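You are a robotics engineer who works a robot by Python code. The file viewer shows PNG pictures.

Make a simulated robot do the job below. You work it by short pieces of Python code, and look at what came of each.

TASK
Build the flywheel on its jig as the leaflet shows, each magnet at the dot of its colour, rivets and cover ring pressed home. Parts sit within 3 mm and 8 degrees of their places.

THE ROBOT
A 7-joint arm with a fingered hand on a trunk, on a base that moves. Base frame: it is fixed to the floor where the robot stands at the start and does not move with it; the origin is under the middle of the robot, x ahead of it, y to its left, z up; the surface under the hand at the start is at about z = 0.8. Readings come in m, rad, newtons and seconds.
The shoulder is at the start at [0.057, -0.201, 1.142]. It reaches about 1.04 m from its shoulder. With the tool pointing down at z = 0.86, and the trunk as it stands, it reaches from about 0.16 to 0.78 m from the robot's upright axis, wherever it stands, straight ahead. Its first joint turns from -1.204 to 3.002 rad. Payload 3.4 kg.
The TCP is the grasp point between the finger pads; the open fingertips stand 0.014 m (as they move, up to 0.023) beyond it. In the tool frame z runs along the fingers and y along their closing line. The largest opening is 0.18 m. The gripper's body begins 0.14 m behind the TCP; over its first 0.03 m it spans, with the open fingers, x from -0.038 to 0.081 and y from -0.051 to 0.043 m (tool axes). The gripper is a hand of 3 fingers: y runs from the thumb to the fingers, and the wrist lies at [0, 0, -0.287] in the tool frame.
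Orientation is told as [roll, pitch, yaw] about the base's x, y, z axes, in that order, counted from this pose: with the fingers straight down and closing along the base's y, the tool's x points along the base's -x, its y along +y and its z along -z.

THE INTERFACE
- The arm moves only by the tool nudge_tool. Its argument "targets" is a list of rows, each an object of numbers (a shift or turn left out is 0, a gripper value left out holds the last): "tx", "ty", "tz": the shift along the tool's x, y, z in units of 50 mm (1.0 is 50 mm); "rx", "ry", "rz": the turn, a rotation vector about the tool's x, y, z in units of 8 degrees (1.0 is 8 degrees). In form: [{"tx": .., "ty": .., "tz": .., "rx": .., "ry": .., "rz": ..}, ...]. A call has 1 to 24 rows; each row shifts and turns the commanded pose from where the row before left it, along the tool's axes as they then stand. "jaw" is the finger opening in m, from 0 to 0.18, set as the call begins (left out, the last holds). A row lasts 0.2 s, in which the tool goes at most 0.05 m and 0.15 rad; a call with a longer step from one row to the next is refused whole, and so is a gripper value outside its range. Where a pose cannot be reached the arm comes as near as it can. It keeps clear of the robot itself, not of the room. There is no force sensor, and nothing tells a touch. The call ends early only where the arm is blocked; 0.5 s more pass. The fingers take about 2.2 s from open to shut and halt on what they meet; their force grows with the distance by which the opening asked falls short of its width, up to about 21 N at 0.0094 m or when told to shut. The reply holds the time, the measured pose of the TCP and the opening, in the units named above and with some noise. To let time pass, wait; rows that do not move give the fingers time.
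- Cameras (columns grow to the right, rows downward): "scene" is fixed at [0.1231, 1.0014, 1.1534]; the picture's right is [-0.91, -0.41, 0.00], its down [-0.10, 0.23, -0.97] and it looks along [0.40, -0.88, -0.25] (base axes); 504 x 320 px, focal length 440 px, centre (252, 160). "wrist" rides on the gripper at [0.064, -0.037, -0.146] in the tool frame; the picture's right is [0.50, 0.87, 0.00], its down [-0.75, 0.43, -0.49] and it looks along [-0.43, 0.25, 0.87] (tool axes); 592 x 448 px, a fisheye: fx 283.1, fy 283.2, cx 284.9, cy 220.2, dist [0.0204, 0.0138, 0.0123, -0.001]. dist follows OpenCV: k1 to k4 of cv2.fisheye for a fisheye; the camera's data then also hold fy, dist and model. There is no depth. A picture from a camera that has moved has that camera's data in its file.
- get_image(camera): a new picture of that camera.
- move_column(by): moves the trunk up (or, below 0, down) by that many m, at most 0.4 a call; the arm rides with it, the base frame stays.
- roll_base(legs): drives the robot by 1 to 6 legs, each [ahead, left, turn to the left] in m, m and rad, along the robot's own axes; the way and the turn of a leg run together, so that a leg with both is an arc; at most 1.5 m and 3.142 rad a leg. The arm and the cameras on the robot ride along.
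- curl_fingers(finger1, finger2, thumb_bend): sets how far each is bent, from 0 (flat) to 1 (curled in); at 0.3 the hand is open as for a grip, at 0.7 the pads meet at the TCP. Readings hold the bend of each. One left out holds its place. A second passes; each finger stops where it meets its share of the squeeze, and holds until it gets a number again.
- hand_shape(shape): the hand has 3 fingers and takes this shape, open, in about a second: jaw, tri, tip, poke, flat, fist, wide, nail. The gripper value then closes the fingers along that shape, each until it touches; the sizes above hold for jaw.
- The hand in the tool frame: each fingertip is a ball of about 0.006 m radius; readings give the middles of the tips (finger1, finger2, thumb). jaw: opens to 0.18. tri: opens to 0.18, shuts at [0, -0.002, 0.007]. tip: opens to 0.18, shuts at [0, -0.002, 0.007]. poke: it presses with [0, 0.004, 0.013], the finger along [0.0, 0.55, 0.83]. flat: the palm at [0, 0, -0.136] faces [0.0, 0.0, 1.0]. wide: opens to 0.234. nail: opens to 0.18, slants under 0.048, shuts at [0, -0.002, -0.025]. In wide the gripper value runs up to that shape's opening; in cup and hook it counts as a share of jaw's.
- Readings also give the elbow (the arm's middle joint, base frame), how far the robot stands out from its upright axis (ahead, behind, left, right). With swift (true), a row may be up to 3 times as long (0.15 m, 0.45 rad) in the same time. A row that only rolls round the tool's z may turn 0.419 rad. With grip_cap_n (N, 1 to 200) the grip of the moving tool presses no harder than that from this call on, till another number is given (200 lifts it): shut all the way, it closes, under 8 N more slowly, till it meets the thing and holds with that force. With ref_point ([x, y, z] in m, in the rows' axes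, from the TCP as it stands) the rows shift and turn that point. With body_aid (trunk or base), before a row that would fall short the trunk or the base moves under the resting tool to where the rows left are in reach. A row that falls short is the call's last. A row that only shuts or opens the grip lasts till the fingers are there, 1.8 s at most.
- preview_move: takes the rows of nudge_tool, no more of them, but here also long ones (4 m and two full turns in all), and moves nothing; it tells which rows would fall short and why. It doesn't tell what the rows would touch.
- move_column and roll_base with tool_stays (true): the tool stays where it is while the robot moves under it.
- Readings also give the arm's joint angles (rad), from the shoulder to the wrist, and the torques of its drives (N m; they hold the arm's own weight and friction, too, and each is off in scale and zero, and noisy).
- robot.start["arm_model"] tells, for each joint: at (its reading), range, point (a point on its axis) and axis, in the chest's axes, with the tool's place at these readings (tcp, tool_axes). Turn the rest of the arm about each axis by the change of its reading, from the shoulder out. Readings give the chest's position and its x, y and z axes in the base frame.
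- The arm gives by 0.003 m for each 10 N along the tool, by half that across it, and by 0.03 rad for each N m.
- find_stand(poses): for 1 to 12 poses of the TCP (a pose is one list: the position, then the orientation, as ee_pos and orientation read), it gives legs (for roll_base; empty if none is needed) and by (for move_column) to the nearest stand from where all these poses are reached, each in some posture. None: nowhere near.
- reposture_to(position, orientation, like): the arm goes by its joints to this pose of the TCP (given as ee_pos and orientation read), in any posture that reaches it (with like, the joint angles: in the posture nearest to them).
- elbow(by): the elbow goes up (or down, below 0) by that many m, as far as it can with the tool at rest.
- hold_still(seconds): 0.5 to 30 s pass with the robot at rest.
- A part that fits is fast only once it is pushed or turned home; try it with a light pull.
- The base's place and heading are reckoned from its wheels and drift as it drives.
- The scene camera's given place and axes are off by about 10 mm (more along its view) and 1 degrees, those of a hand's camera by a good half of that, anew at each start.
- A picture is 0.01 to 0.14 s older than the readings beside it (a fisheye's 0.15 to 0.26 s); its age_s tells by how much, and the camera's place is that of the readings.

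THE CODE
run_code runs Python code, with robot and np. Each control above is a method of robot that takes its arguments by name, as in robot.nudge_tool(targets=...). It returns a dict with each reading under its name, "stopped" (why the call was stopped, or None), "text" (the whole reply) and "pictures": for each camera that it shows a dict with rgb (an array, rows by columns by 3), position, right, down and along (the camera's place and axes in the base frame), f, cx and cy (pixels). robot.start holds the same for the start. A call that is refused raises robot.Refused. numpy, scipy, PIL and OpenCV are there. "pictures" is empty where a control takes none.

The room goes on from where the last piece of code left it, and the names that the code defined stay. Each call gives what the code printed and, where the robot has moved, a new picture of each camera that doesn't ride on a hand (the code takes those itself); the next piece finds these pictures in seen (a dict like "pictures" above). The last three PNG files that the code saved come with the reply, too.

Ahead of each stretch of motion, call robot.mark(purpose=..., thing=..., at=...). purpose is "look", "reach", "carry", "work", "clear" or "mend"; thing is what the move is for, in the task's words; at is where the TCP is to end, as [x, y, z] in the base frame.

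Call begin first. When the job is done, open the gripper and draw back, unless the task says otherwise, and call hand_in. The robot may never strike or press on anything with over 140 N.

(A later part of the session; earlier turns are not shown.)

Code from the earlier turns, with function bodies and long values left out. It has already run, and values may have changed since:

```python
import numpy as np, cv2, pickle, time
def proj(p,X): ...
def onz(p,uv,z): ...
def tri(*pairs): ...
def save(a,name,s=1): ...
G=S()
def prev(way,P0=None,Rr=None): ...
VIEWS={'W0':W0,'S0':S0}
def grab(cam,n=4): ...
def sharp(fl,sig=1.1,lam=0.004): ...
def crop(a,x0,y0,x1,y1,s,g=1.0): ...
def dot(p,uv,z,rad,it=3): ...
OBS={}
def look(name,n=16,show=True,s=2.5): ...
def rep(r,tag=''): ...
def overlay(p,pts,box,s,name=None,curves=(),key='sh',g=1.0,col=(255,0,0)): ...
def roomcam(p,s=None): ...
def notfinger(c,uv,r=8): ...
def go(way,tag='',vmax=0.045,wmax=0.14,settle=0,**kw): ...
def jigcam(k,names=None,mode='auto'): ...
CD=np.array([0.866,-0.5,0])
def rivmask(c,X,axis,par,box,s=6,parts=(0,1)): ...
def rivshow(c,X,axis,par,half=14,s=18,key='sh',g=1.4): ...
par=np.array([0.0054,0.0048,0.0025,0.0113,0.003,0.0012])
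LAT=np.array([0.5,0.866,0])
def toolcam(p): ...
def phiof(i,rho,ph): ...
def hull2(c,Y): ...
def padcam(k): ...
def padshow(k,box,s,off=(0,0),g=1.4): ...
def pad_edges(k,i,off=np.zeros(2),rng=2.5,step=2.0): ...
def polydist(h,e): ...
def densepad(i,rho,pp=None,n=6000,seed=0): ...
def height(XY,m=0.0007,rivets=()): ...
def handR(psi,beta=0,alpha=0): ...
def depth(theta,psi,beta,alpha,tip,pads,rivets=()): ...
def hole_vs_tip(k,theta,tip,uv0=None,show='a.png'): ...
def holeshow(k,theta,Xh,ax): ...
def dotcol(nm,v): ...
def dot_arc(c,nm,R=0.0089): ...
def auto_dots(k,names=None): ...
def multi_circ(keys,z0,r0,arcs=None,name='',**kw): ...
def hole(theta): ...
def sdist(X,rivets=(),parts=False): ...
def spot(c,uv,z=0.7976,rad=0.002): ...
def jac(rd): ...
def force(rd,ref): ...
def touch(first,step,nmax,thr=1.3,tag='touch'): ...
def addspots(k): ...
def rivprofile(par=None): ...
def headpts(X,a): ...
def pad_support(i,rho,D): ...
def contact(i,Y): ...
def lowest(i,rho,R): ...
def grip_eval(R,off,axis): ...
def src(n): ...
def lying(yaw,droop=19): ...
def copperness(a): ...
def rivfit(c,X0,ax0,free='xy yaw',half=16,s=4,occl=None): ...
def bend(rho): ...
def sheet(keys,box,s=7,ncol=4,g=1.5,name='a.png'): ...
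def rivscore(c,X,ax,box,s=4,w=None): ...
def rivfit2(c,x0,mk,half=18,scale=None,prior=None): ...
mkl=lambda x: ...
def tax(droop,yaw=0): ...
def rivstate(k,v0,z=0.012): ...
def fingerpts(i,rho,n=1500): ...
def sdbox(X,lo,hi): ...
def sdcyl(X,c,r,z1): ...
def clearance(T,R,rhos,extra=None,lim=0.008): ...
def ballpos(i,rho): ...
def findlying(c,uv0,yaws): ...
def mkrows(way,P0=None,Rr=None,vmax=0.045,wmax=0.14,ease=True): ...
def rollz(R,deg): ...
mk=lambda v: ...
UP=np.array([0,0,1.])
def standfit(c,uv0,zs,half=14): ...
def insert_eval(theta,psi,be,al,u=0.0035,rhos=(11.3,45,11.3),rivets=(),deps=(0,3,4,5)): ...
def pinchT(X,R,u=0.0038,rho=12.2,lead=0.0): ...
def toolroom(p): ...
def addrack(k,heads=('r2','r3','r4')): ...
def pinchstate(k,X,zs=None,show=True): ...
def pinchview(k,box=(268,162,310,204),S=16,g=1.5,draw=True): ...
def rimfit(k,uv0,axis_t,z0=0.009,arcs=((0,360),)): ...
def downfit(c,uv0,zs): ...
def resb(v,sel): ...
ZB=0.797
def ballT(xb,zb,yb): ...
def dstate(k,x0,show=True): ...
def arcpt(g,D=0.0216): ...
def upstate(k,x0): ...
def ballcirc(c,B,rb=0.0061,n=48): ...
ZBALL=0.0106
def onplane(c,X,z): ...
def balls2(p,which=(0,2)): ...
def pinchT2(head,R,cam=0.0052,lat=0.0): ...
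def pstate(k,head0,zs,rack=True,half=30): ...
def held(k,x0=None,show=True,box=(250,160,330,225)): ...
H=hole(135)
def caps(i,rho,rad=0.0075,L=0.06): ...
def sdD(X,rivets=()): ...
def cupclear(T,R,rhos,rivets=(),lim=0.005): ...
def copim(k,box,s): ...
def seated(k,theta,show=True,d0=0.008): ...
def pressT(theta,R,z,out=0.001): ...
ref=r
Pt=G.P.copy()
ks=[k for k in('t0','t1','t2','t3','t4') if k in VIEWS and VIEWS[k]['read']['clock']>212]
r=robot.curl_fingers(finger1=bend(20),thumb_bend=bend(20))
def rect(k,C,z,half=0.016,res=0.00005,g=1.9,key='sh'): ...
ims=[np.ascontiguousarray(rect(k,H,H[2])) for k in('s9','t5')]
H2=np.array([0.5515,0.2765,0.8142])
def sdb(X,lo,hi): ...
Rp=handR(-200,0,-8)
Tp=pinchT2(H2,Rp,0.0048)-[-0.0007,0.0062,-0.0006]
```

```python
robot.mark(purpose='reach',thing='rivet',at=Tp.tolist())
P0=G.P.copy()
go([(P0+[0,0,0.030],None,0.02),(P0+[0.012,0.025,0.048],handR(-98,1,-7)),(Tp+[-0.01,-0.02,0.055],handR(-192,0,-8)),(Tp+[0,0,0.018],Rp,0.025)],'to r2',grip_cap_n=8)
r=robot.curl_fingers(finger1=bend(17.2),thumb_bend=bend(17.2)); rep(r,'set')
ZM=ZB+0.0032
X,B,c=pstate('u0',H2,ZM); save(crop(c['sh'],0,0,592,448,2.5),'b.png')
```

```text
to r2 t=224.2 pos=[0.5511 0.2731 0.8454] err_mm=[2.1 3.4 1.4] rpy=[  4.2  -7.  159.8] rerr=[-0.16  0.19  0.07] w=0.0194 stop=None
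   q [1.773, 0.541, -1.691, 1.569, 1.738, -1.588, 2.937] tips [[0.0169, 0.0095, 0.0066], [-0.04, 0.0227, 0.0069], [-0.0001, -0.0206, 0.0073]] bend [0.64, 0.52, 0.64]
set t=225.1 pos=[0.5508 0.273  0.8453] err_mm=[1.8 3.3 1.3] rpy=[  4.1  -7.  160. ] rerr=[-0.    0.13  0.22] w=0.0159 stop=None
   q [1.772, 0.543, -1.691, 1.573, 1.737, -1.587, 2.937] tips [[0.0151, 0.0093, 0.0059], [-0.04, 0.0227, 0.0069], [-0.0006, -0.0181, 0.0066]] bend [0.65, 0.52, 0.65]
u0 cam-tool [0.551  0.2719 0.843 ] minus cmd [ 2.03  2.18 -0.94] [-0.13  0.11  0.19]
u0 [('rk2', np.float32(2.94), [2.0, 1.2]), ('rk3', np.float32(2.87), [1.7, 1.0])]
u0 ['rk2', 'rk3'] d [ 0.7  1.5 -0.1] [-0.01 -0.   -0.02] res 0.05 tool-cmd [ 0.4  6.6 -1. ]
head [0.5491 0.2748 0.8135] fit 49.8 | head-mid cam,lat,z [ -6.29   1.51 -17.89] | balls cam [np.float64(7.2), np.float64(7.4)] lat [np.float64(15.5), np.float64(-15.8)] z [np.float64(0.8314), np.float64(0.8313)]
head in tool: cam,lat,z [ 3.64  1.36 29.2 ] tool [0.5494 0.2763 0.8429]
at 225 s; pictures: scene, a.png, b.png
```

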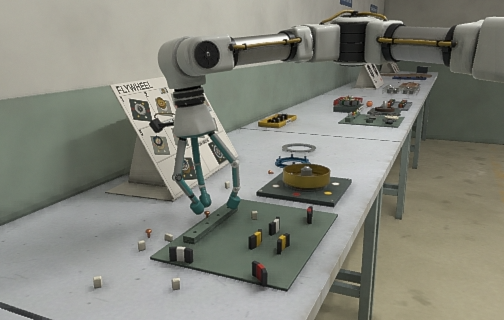

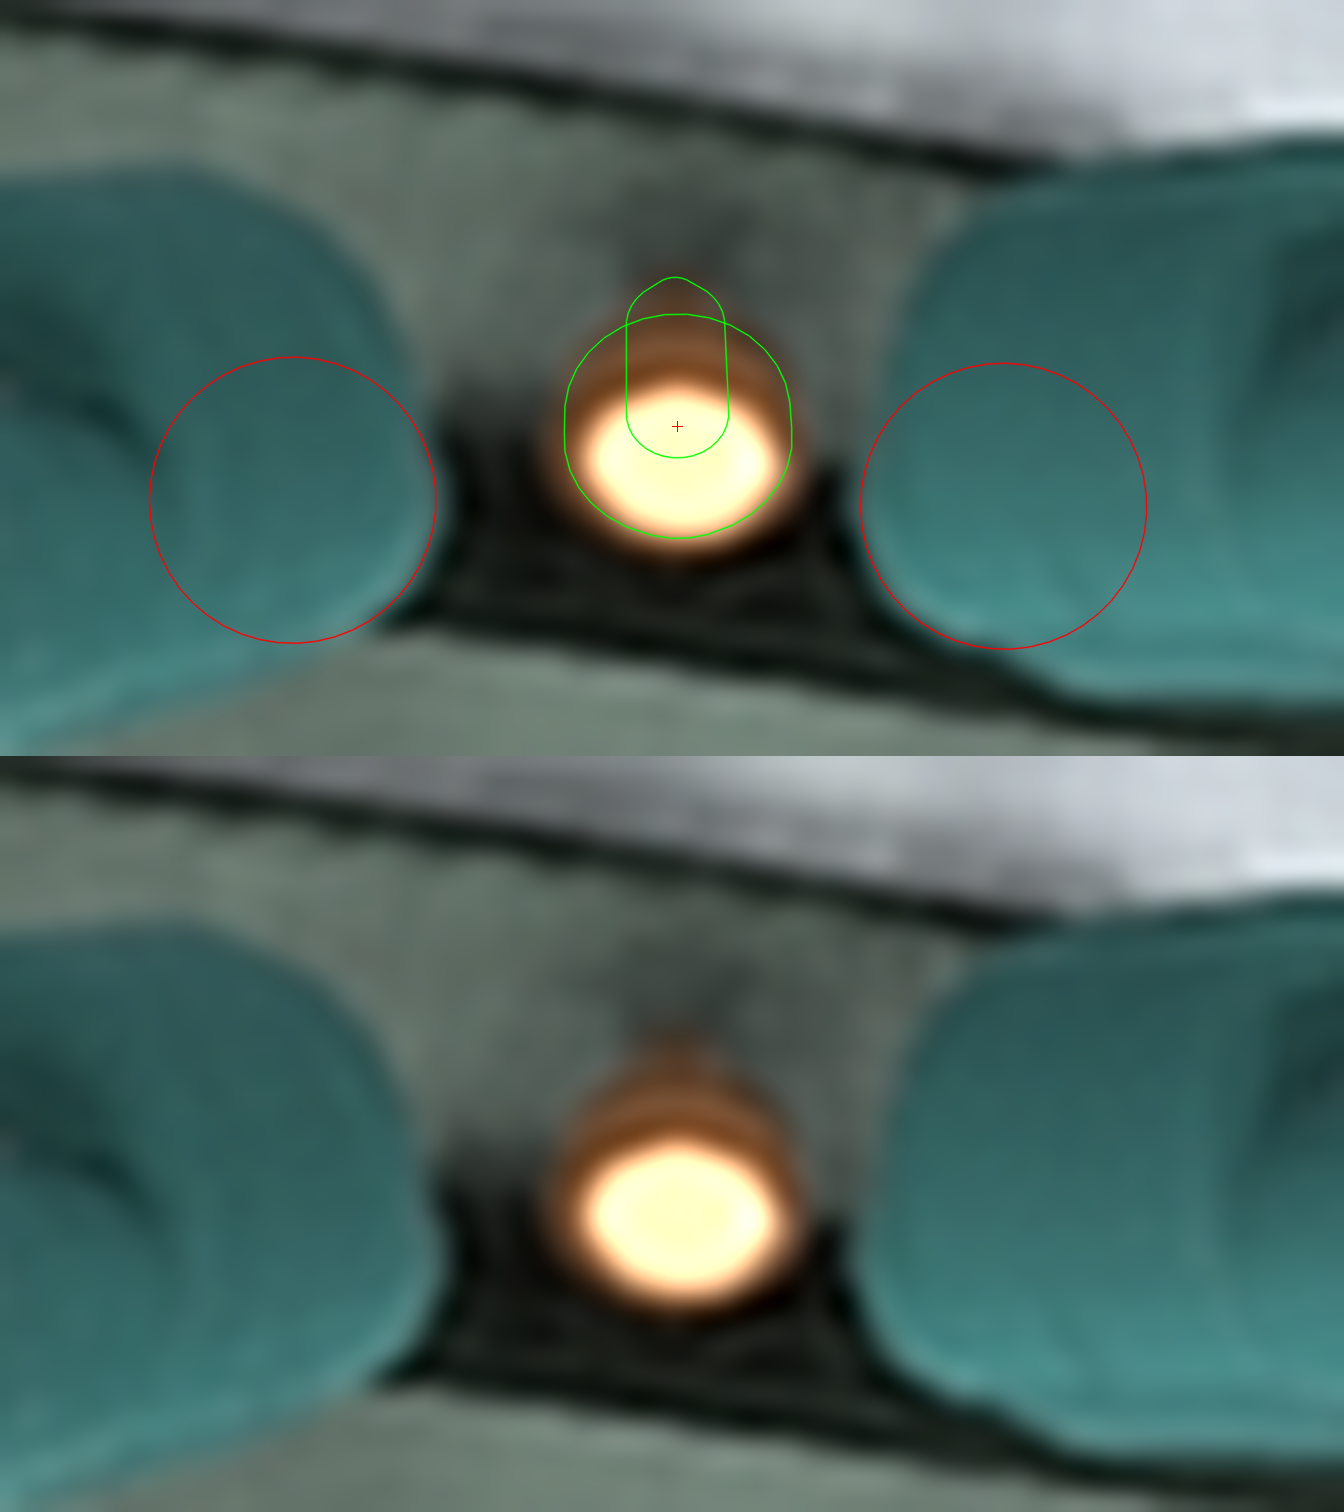

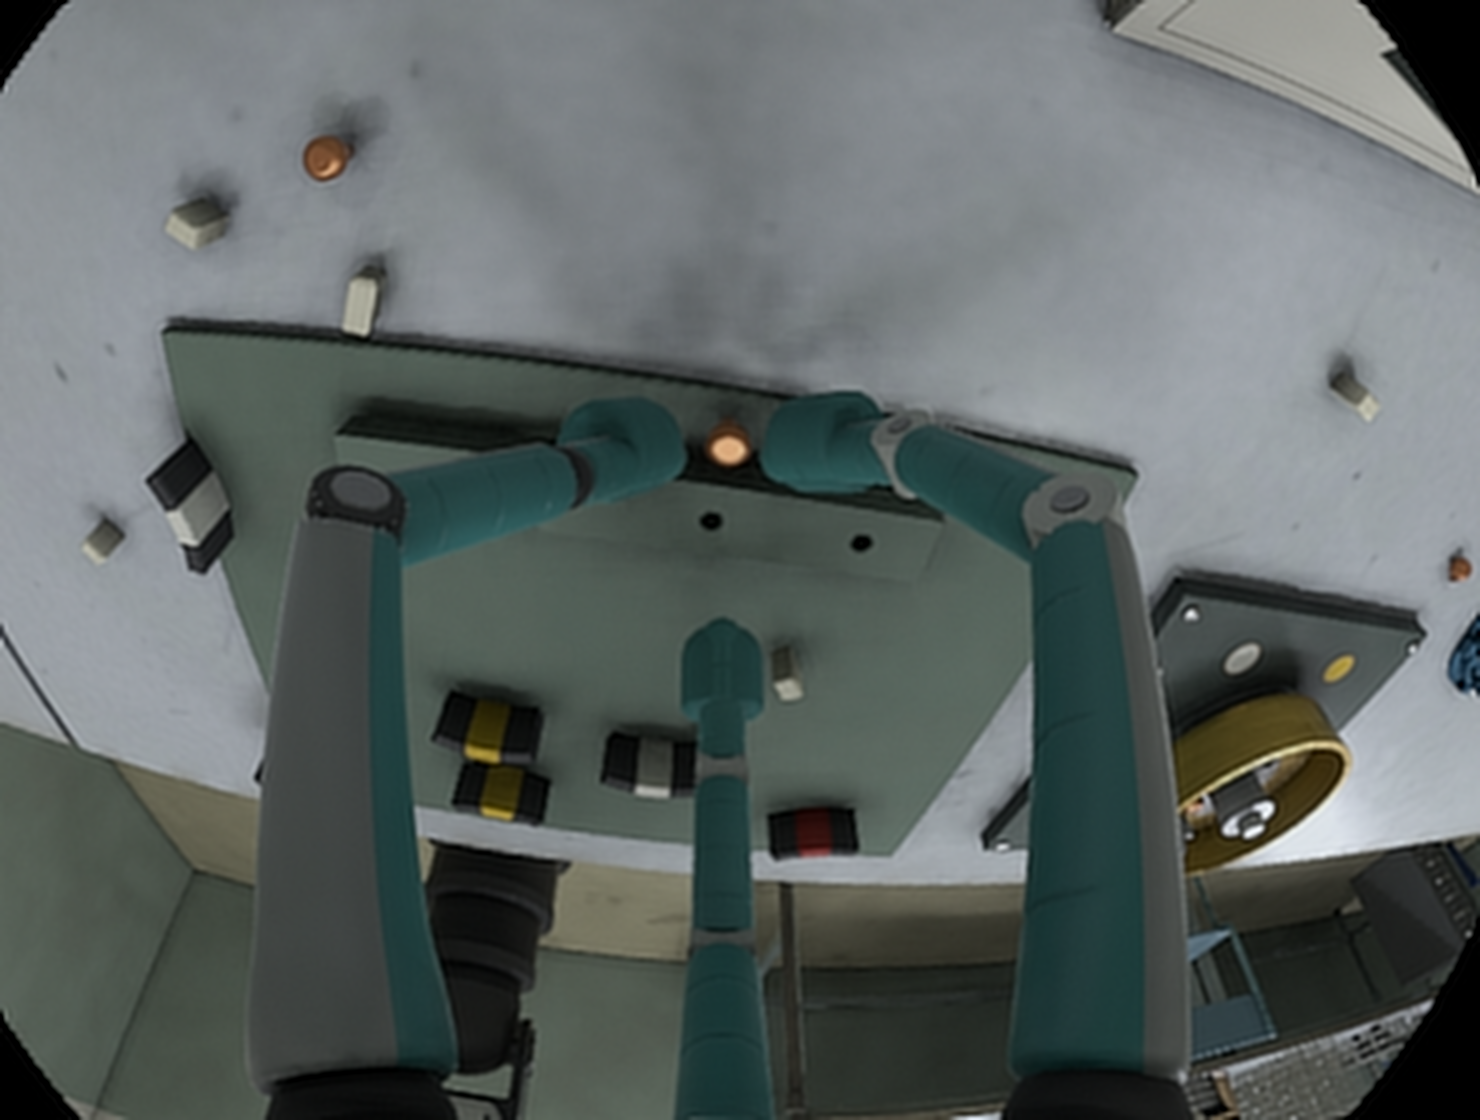

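```python
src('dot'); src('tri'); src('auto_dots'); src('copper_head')
print({k:np.round(v,4).tolist() for k,v in G.pts.items() if k[0]=='r'})
print([(k,n) for (k,n) in OBS if n in('r2','r2h','r4','r4h')])
c=G.cams['u0']
for n in('Wf','Yf','r4h','r4','r2h','r2'):
    if n in G.pts: print(n,np.round(proj(c,G.pts[n]),1))
save(np.hstack([overlay(c,[G.pts['Wf'],G.pts['Yf']],(480,245,550,285),10,g=1.5),overlay(c,[G.pts['r4']],(110,43,150,83),10,g=1.5)]),'a.png')
```

```text
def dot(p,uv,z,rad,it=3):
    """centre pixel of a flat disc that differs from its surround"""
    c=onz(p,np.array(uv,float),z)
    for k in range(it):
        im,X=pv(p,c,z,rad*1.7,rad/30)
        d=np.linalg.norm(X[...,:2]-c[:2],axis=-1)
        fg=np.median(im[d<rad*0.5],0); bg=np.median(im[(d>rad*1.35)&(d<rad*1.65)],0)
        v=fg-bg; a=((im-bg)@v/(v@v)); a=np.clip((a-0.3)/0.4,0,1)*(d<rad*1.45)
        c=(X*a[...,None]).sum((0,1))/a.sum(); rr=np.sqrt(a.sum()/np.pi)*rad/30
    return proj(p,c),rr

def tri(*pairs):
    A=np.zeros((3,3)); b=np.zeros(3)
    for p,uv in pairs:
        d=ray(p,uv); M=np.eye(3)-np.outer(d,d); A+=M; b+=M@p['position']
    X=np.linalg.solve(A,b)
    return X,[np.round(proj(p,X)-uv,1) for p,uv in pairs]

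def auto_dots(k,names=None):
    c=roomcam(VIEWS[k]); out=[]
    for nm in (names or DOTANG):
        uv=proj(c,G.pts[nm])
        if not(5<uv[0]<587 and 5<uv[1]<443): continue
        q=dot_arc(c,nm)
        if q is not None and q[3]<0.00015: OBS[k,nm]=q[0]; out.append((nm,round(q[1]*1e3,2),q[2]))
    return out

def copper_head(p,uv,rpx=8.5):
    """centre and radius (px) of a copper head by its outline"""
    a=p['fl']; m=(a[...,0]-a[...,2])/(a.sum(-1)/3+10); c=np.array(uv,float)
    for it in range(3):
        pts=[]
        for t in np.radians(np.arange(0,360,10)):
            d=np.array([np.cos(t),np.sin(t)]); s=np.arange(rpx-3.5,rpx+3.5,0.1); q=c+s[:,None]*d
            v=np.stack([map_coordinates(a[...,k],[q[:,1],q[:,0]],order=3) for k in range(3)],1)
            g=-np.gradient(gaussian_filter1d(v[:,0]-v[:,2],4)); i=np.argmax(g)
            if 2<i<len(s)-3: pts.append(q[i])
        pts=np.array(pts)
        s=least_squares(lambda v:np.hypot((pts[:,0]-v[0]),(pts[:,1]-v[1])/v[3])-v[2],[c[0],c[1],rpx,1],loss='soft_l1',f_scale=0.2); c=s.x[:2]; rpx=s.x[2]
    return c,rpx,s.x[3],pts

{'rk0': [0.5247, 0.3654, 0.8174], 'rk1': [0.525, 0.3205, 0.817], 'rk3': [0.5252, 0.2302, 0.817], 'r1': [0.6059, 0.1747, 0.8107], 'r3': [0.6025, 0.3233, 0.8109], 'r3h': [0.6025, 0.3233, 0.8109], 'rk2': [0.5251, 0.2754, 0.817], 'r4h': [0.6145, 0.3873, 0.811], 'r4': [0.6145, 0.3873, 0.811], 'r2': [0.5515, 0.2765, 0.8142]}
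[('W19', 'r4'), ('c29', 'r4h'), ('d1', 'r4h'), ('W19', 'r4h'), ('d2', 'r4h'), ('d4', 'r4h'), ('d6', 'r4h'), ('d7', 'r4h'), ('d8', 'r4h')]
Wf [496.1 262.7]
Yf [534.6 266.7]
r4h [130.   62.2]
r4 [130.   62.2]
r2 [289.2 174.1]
at 225 s; pictures: a.png
```

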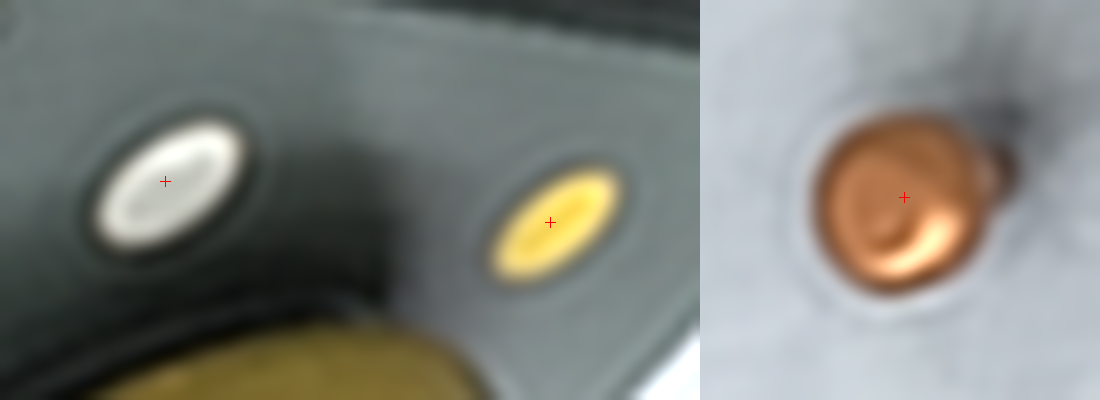

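```python
def adddots(k,names):
    c=G.cams.get(k) or roomcam(VIEWS[k])
    for n in names:
        q,rr=dot(c,proj(c,G.pts[n]),G.pts[n][2],0.007); OBS[k,n]=q; print(n,round(rr*1e3,2),np.round(q-proj(c,G.pts[n]),1),end='; ')
adddots('u0',('Wf','Yf')); addrack('u0',('r4',)); c=jigcam('u0')
def standfit2(c,uv0,zs,half=15):
    """as standfit, but glare counts as copper"""
    c2=dict(c); a=c['fl'].copy(); br=(a[...,0]>150)&(a[...,0]>a[...,2]+12); a[br]=[150,90,50]; c2['fl']=a
    return standfit(c2,uv0,zs,half)
pairs=[]
X,fv=standfit2(c,proj(c,[0.5491,0.2748,0.8135]),ZM); print(np.round(X,4),fv); pairs.append((c,proj(c,X)))
ims=[rivshow(c,X,UP,par,half=14,s=10,g=1.2)]
for k in G.cams:
    cc=G.cams[k]
    if k=='u0' or VIEWS[k].get('stand')!=2: continue
    uv=proj(cc,G.pts['r2'])
    if 20<uv[0]<570 and 20<uv[1]<430 and notfinger(cc,uv,9) and np.linalg.norm(cc['position']-G.pts['r2'])<0.26 and (k,'rk1') in OBS:
        X,fv=standfit2(cc,uv,ZM); print(k,np.round(cc['position'],3),np.round(X,4),round(fv,1))
        if fv<15 and len(pairs)<7: pairs.append((cc,proj(cc,X))); ims.append(rivshow(cc,X,UP,par,half=14,s=10,g=1.2))
print(tri(*(pairs+[pairs[0]]*(len(pairs)-2))) if len(pairs)>1 else None)
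save(np.hstack(ims[:5]),'a.png')
```

```text
Wf 8.56 [ 0.5 -0.1]; Yf 8.05 [0.8 0.2]; u0 [('rk2', np.float32(2.94), [2.0, 1.2]), ('rk3', np.float32(2.87), [1.7, 1.0]), ('r4', np.float64(4.0), [1.6, 1.7])]
u0 ['rk2', 'rk3', 'Wf', 'Yf', 'r4h'] d [ 0.7  1.4 -0.2] [ 0.11  0.02 -0.16] res 0.25 tool-cmd [ 0.4  6.4 -1.2]
[0.5477 0.2745 0.8135] 87.33785678202071
d1 [0.547 0.255 0.974] [0.5513 0.2758 0.8135] 67.7
d2 [0.546 0.256 0.961] [0.5513 0.2757 0.8135] 82.9
d4 [0.545 0.256 0.975] [0.5513 0.2758 0.8135] 66.0
d5 [0.536 0.299 0.989] [0.5516 0.2746 0.8135] 59.6
d6 [0.538 0.291 0.964] [0.5516 0.2748 0.8135] 73.0
d7 [0.539 0.292 0.966] [0.5515 0.2748 0.8135] 72.4
d8 [0.539 0.292 0.971] [0.5515 0.2748 0.8135] 66.3
d10 [0.518 0.166 0.965] [0.552  0.2783 0.8135] 20.5
d11 [0.491 0.167 0.978] [0.5525 0.2779 0.8135] 15.4
d12 [0.479 0.166 0.975] [0.5537 0.2886 0.8135] 48.0
d13 [0.499 0.166 0.969] [0.5524 0.2781 0.8135] 16.3
d14 [0.489 0.165 0.969] [0.5527 0.278  0.8135] 16.3
d15 [0.485 0.166 0.969] [0.5521 0.2794 0.8135] 29.2
d16 [0.48  0.166 0.974] [0.5531 0.2879 0.8135] 42.8
s1 [0.473 0.167 0.96 ] [0.5531 0.2782 0.8135] 14.1
s2 [0.473 0.167 0.96 ] [0.5531 0.2781 0.8135] 13.0
s3 [0.474 0.167 0.96 ] [0.5531 0.2782 0.8135] 12.5
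(array([0.55046856, 0.27486319, 0.8181552 ]), [array([ 0.3, -0.2]), array([ 0.3, -0.2]), array([ 0.4, -0.1]), array([ 0.3, -0.1]), array([ 0.3, -0.2]), array([ 0.3, -0.2])])
at 225 s; pictures: a.png
```

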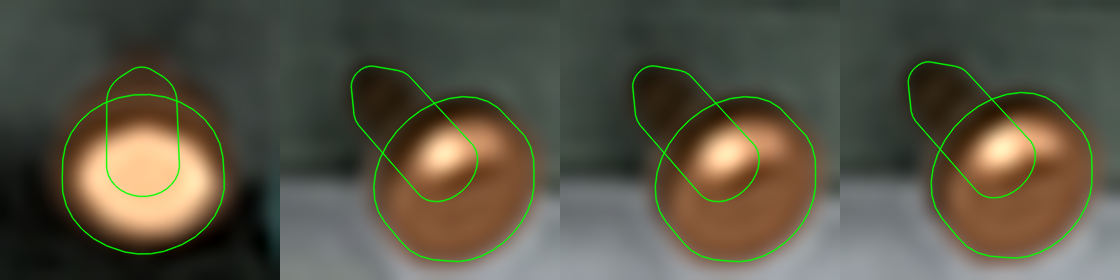

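```python
def hyp(ks,Xs,half=14,s=11,g=1.5):
    rows=[]
    for X in Xs:
        ims=[]
        for k in ks:
            c=G.cams[k]; uv=np.round(proj(c,Xs[0]-[0,0,0.003])).astype(int); box=(uv[0]-half,uv[1]-half,uv[0]+half,uv[1]+half)
            im=np.ascontiguousarray(crop(c['sh'],*box,s,g))
            if X is not None:
                for q in rivmask(c,X,UP,par,box,s)[1]: cv2.polylines(im,[np.round(q*16).astype(np.int32)],True,(0,255,0),1,cv2.LINE_AA,4)
            cv2.putText(im,k,(4,16),cv2.FONT_HERSHEY_SIMPLEX,0.55,(255,255,0),1,cv2.LINE_AA); ims.append(im)
        rows.append(np.hstack(ims))
    return np.vstack(rows)
save(hyp(['u0','d2','d6','s2','d10'],[np.array([0.5513,0.2756,0.8138]),np.array([0.5510,0.2752,0.8172]),None]),'a.png')
q=grab('scene',12); save(crop(sharp(q['fl'],1.1,0.01),130,185,250,265,10,1.2),'b.png')
```

```text
at 225 s; pictures: a.png, b.png
```

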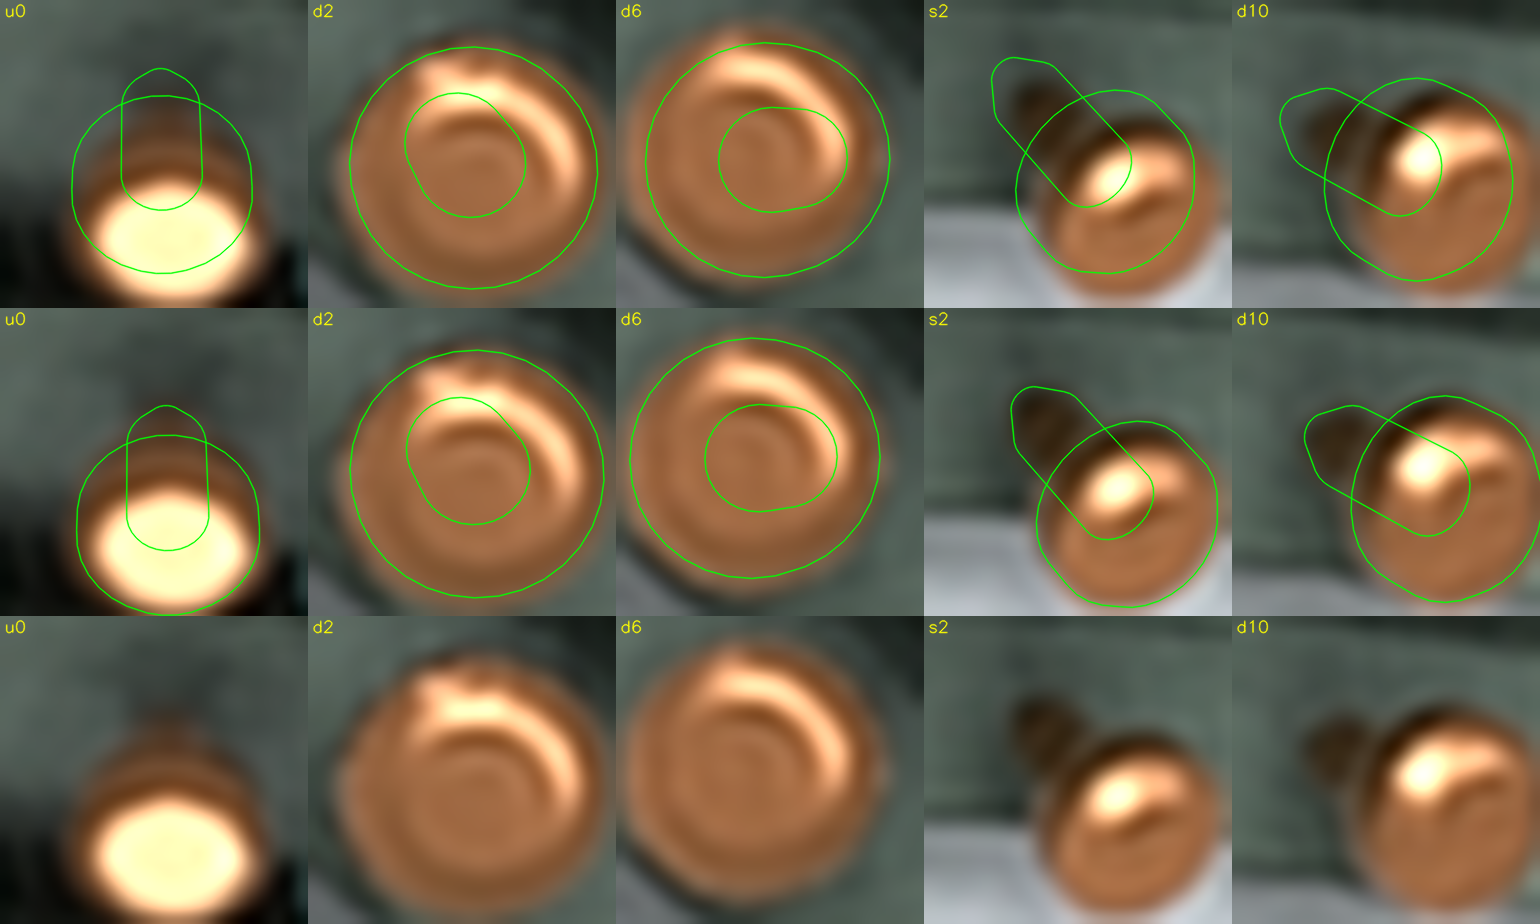

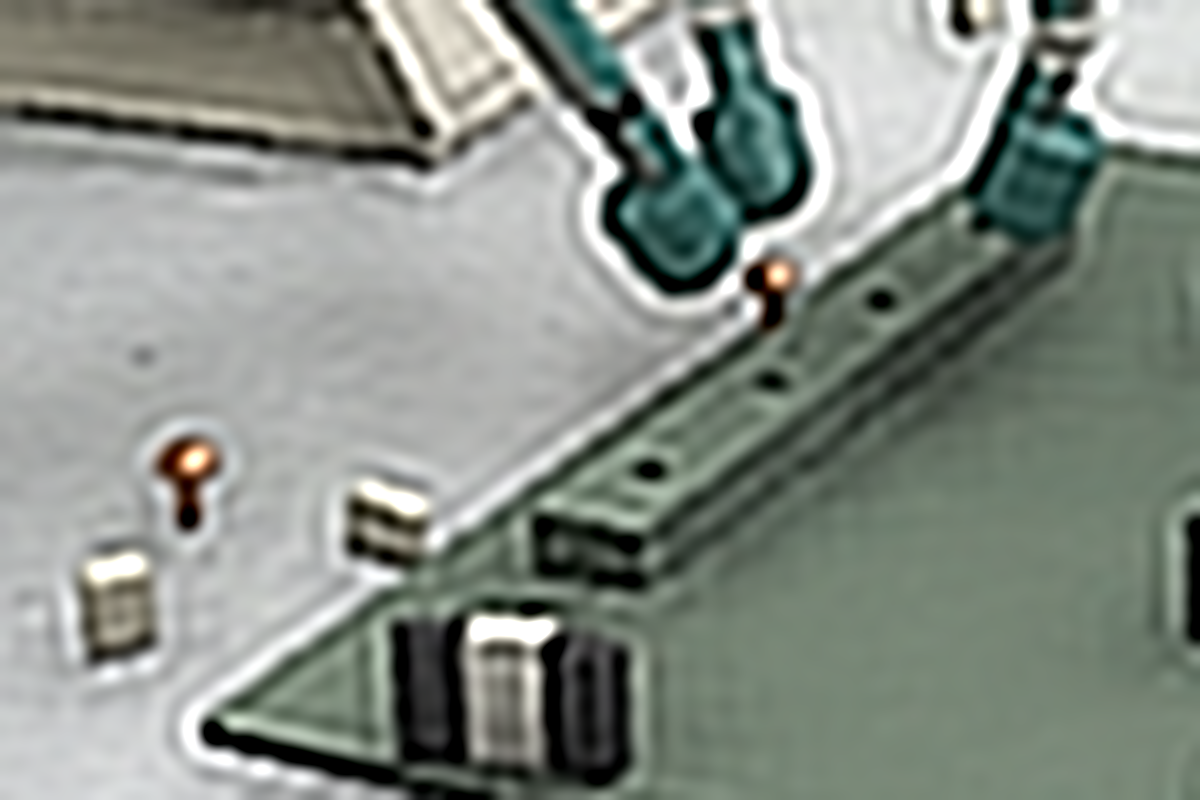

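```python
print([ (k,VIEWS[k].get('stand')) for k in G.cams])
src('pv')
def stereo(ka,kb,C,zs,half=0.02,res=0.0001,g=1.3):
    rows=[]
    for z in zs:
        ims=[]
        for k in(ka,kb):
            c=G.cams[k]; t=np.arange(-half,half,res); A,B_=np.meshgrid(t,t); X=np.stack([C[0]-B_,C[1]-A,0*A+z],-1); uv=proj(c,X.reshape(-1,3)).reshape(len(t),len(t),2).astype(np.float32)
            ims.append(cv2.remap(c['sh'].astype(np.float32),uv[...,0],uv[...,1],cv2.INTER_LANCZOS4).mean(-1))
        ims=[(i-i.mean())/i.std()*50+128 for i in ims]; im=np.ascontiguousarray(np.stack([ims[0],ims[1],ims[1]],-1).clip(0,255).astype(np.uint8))
        cv2.putText(im,f'{z:.4f}',(4,16),cv2.FONT_HERSHEY_SIMPLEX,0.55,(255,255,0),1,cv2.LINE_AA); rows.append(im)
    return np.hstack(rows)
save(np.vstack([stereo('u0','s0',(0.5615,0.138),(0.7975,0.8002,0.8037)),stereo('u0','s0',(0.5615,0.45),(0.7975,0.8002,0.8037)),stereo('u0','s0',(0.6145,0.3873),(0.808,0.811,0.8145))]),'a.png')
```

```text
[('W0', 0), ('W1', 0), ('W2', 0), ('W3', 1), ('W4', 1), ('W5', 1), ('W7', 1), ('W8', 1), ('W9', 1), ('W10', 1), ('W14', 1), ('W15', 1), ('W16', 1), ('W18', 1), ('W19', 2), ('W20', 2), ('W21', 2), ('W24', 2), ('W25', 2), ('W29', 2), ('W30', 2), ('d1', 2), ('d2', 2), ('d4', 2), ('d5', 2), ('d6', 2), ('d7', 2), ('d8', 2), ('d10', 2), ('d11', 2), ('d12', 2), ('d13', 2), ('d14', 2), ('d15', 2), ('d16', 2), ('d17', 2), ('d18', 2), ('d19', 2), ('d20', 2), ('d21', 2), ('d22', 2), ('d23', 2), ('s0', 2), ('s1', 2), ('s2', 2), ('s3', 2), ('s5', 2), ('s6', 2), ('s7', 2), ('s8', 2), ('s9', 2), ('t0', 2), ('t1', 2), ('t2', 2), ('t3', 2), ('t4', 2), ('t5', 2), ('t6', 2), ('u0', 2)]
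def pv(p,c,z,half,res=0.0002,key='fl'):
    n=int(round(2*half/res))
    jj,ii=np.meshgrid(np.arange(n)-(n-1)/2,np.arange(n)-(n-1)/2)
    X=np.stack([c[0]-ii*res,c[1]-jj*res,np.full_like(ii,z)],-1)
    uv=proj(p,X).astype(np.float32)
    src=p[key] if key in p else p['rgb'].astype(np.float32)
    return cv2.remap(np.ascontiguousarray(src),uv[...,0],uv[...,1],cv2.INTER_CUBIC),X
at 225 s; pictures: a.png
```

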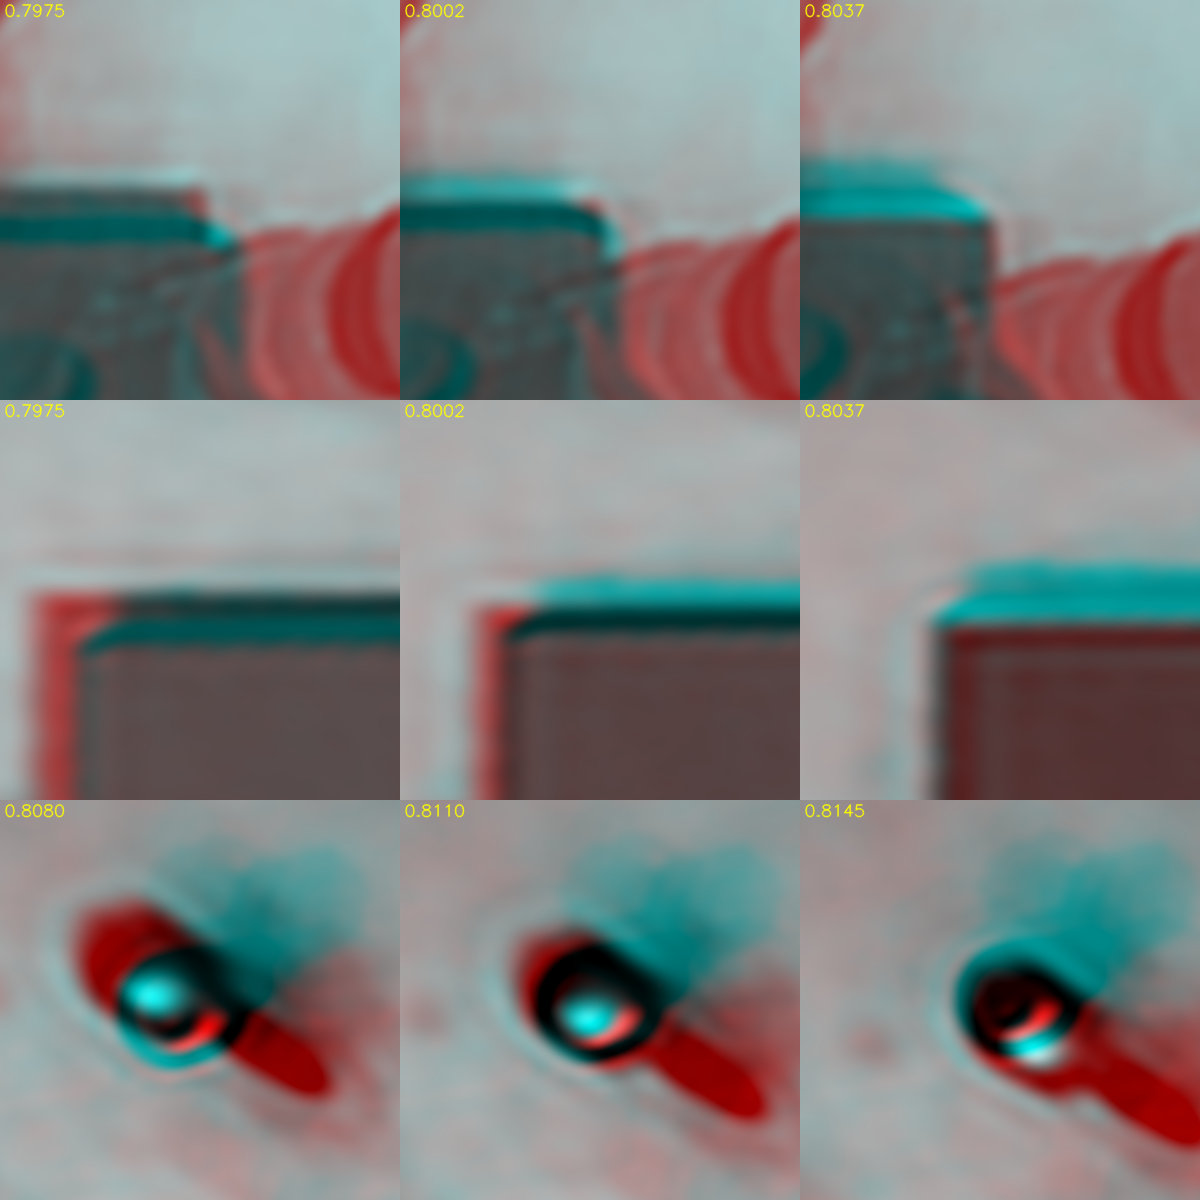

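```python
ZM=0.8038
c=G.cams['u0']; uv=proj(c,np.array([0.5510,0.2752,0.8172]))+[0.1,0.4]; H2=onz(c,uv,ZM+0.0133); print(H2)
off=c['tool'][0]-G.P; Rr=c['tool'][1]
Tp=H2-Rr@(CD*0.0050+LAT*(-0.0002)+[0,0,0.0109])-off; print(Tp-G.P)
go([(Tp+[0,0,0.006],None,0.01),(Tp,None,0.003)],'down',settle=2,grip_cap_n=3)
X,B,c=pstate('u1',H2,ZM)
```

```text
[0.5506554  0.27506785 0.8171    ]
[-0.0020778  -0.00186628 -0.01419083]
down t=226.2 pos=[0.5488 0.271  0.8315] err_mm=[1.9 3.1 1.7] rpy=[  4.1  -7.  160. ] rerr=[-0.    0.13  0.22] w=0.0159 stop=None
   q [1.752, 0.55, -1.696, 1.583, 1.719, -1.569, 2.939] tips [[0.0151, 0.0093, 0.0059], [-0.04, 0.0227, 0.0069], [-0.0006, -0.0181, 0.0066]] bend [0.65, 0.52, 0.65]
u1 cam-tool [0.5476 0.2728 0.8291] minus cmd [ 0.69  4.98 -0.65] [-0.08  0.12  0.17]
u1 [('rk2', np.float32(2.93), [-1.8, 1.0]), ('rk3', np.float32(2.87), [-2.1, 1.0])]
u1 ['rk2', 'rk3'] d [ 1.3 -1.   0.3] [ 0.01 -0.    0.03] res 0.05 tool-cmd [-0.3  6.8 -0.3]
head [0.5497 0.275  0.8171] fit 79.8 | head-mid cam,lat,z [-2.62  0.27 -0.8 ] | balls cam [np.float64(7.3), np.float64(7.4)] lat [np.float64(15.5), np.float64(-15.7)] z [np.float64(0.8179), np.float64(0.8179)]
head in tool: cam,lat,z [ 4.86  0.18 11.77] tool [0.5466 0.2747 0.8294]
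at 226 s; pictures: scene, a.png
```

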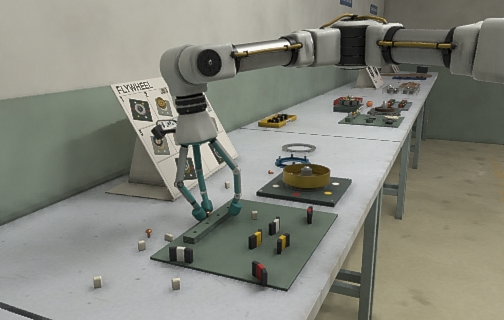

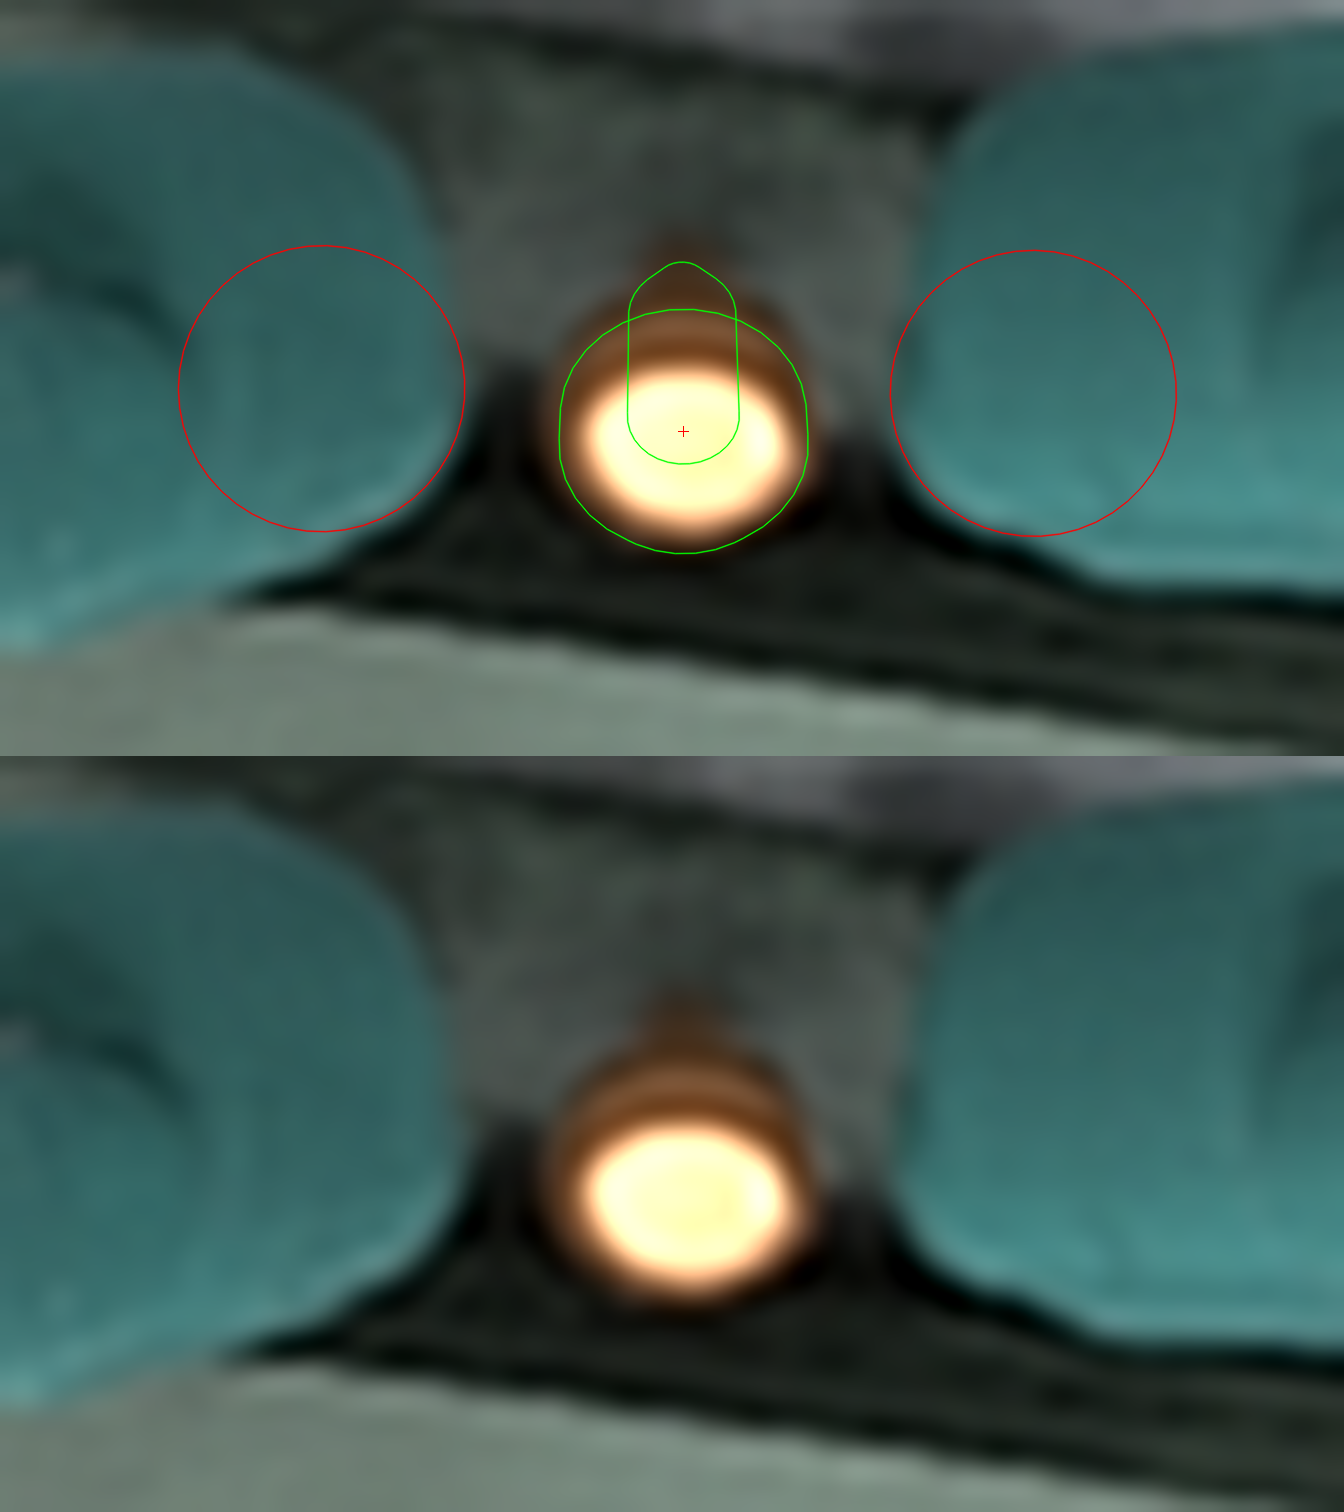

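```python
adddots('u1',('Wf','Yf')); addrack('u1',('r4',)); c=jigcam('u1'); P_,R_=c['tool']; print(P_)
X=onz(c,proj(c,X)*0+proj(G.cams['u1'],H2),0.8171)
save(hyp(['u1','u0'],[H2,None],half=16,s=14),'a.png')
print(np.round(np.array([CD,LAT,[0,0,1]])@(R_.T@(H2-P_))*1e3,2))
```

```text
Wf 8.48 [ 0.3 -0.3]; Yf 8.01 [0.5 0. ]; u1 [('rk2', np.float32(2.93), [-1.8, 1.0]), ('rk3', np.float32(2.87), [-2.1, 1.0]), ('r4', np.float64(3.0), [-1.4, 2.9])]
u1 ['rk2', 'rk3', 'Wf', 'Yf', 'r4h'] d [ 1.5 -1.1  0.3] [ 0.07  0.04 -0.12] res 0.24 tool-cmd [-0.1  6.7 -0.3]
[0.54676461 0.27458572 0.82946874]
[ 5.63  0.21 11.69]
at 226 s; pictures: a.png
```

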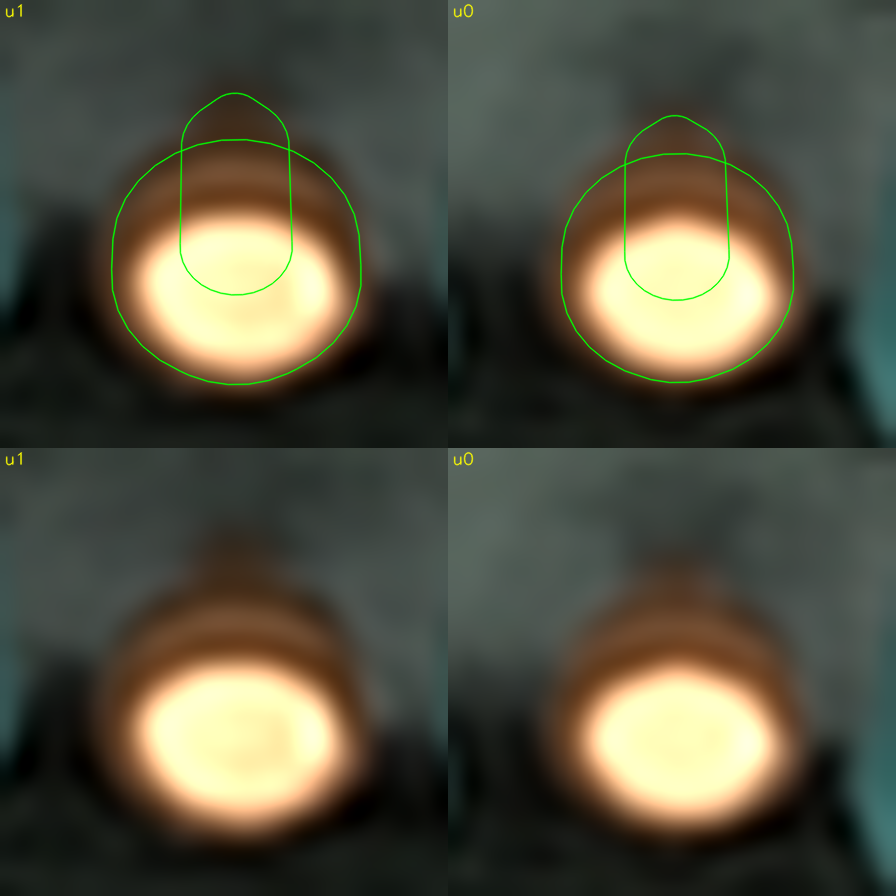

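```python
go([(G.P+R_@(CD*0.0003+LAT*0.0002)*[1,1,0]+[0,0,-0.0010],None)],'trim',settle=1)
r=robot.curl_fingers(finger1=bend(11.8),thumb_bend=bend(11.8)); rep(r,'pinch')
X,B,c=pstate('u2',H2,ZM)
sheet(['s3','u2'],(245,165,335,225),8,2,1.6,'b.png')
```

```text
trim t=226.7 pos=[0.5502 0.2704 0.8292] err_mm=[3.  2.7 0.4] rpy=[  4.1  -7.  160. ] rerr=[-0.    0.13  0.22] w=0.0158 stop=None
   q [1.751, 0.55, -1.696, 1.578, 1.719, -1.569, 2.936] tips [[0.0151, 0.0093, 0.0059], [-0.04, 0.0227, 0.0069], [-0.0006, -0.0181, 0.0066]] bend [0.65, 0.52, 0.65]
pinch t=228.1 pos=[0.5502 0.2706 0.8292] err_mm=[3.  2.9 0.4] rpy=[  4.1  -7.  160. ] rerr=[-0.    0.13  0.22] w=0.0058 stop=None
   q [1.752, 0.55, -1.698, 1.58, 1.719, -1.569, 2.936] tips [[0.0096, 0.0062, 0.0087], [-0.04, 0.0227, 0.0069], [-0.0008, -0.0103, 0.0069]] bend [0.67, 0.52, 0.68]
u2 cam-tool [0.5498 0.2704 0.8282] minus cmd [ 2.62  2.68 -0.55] [-0.12  0.05  0.21]
u2 [('rk2', np.float32(2.98), [0.7, -0.1]), ('rk3', np.float32(2.89), [0.4, -0.1])]
u2 ['rk2', 'rk3'] d [0.2 0.5 0.4] [-0.  0.  0.] res 0.03 tool-cmd [ 0.5  6.  -0.1]
head [0.5488 0.2735 0.8171] fit 11.5 | head-mid cam,lat,z [-1.61  0.02 -0.49] | balls cam [np.float64(4.4), np.float64(4.0)] lat [np.float64(10.6), np.float64(-9.7)] z [np.float64(0.8176), np.float64(0.8176)]
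head in tool: cam,lat,z [ 2.65  0.43 11.31] tool [0.5477 0.2738 0.8287]
at 228 s; pictures: scene, a.png, b.png
```

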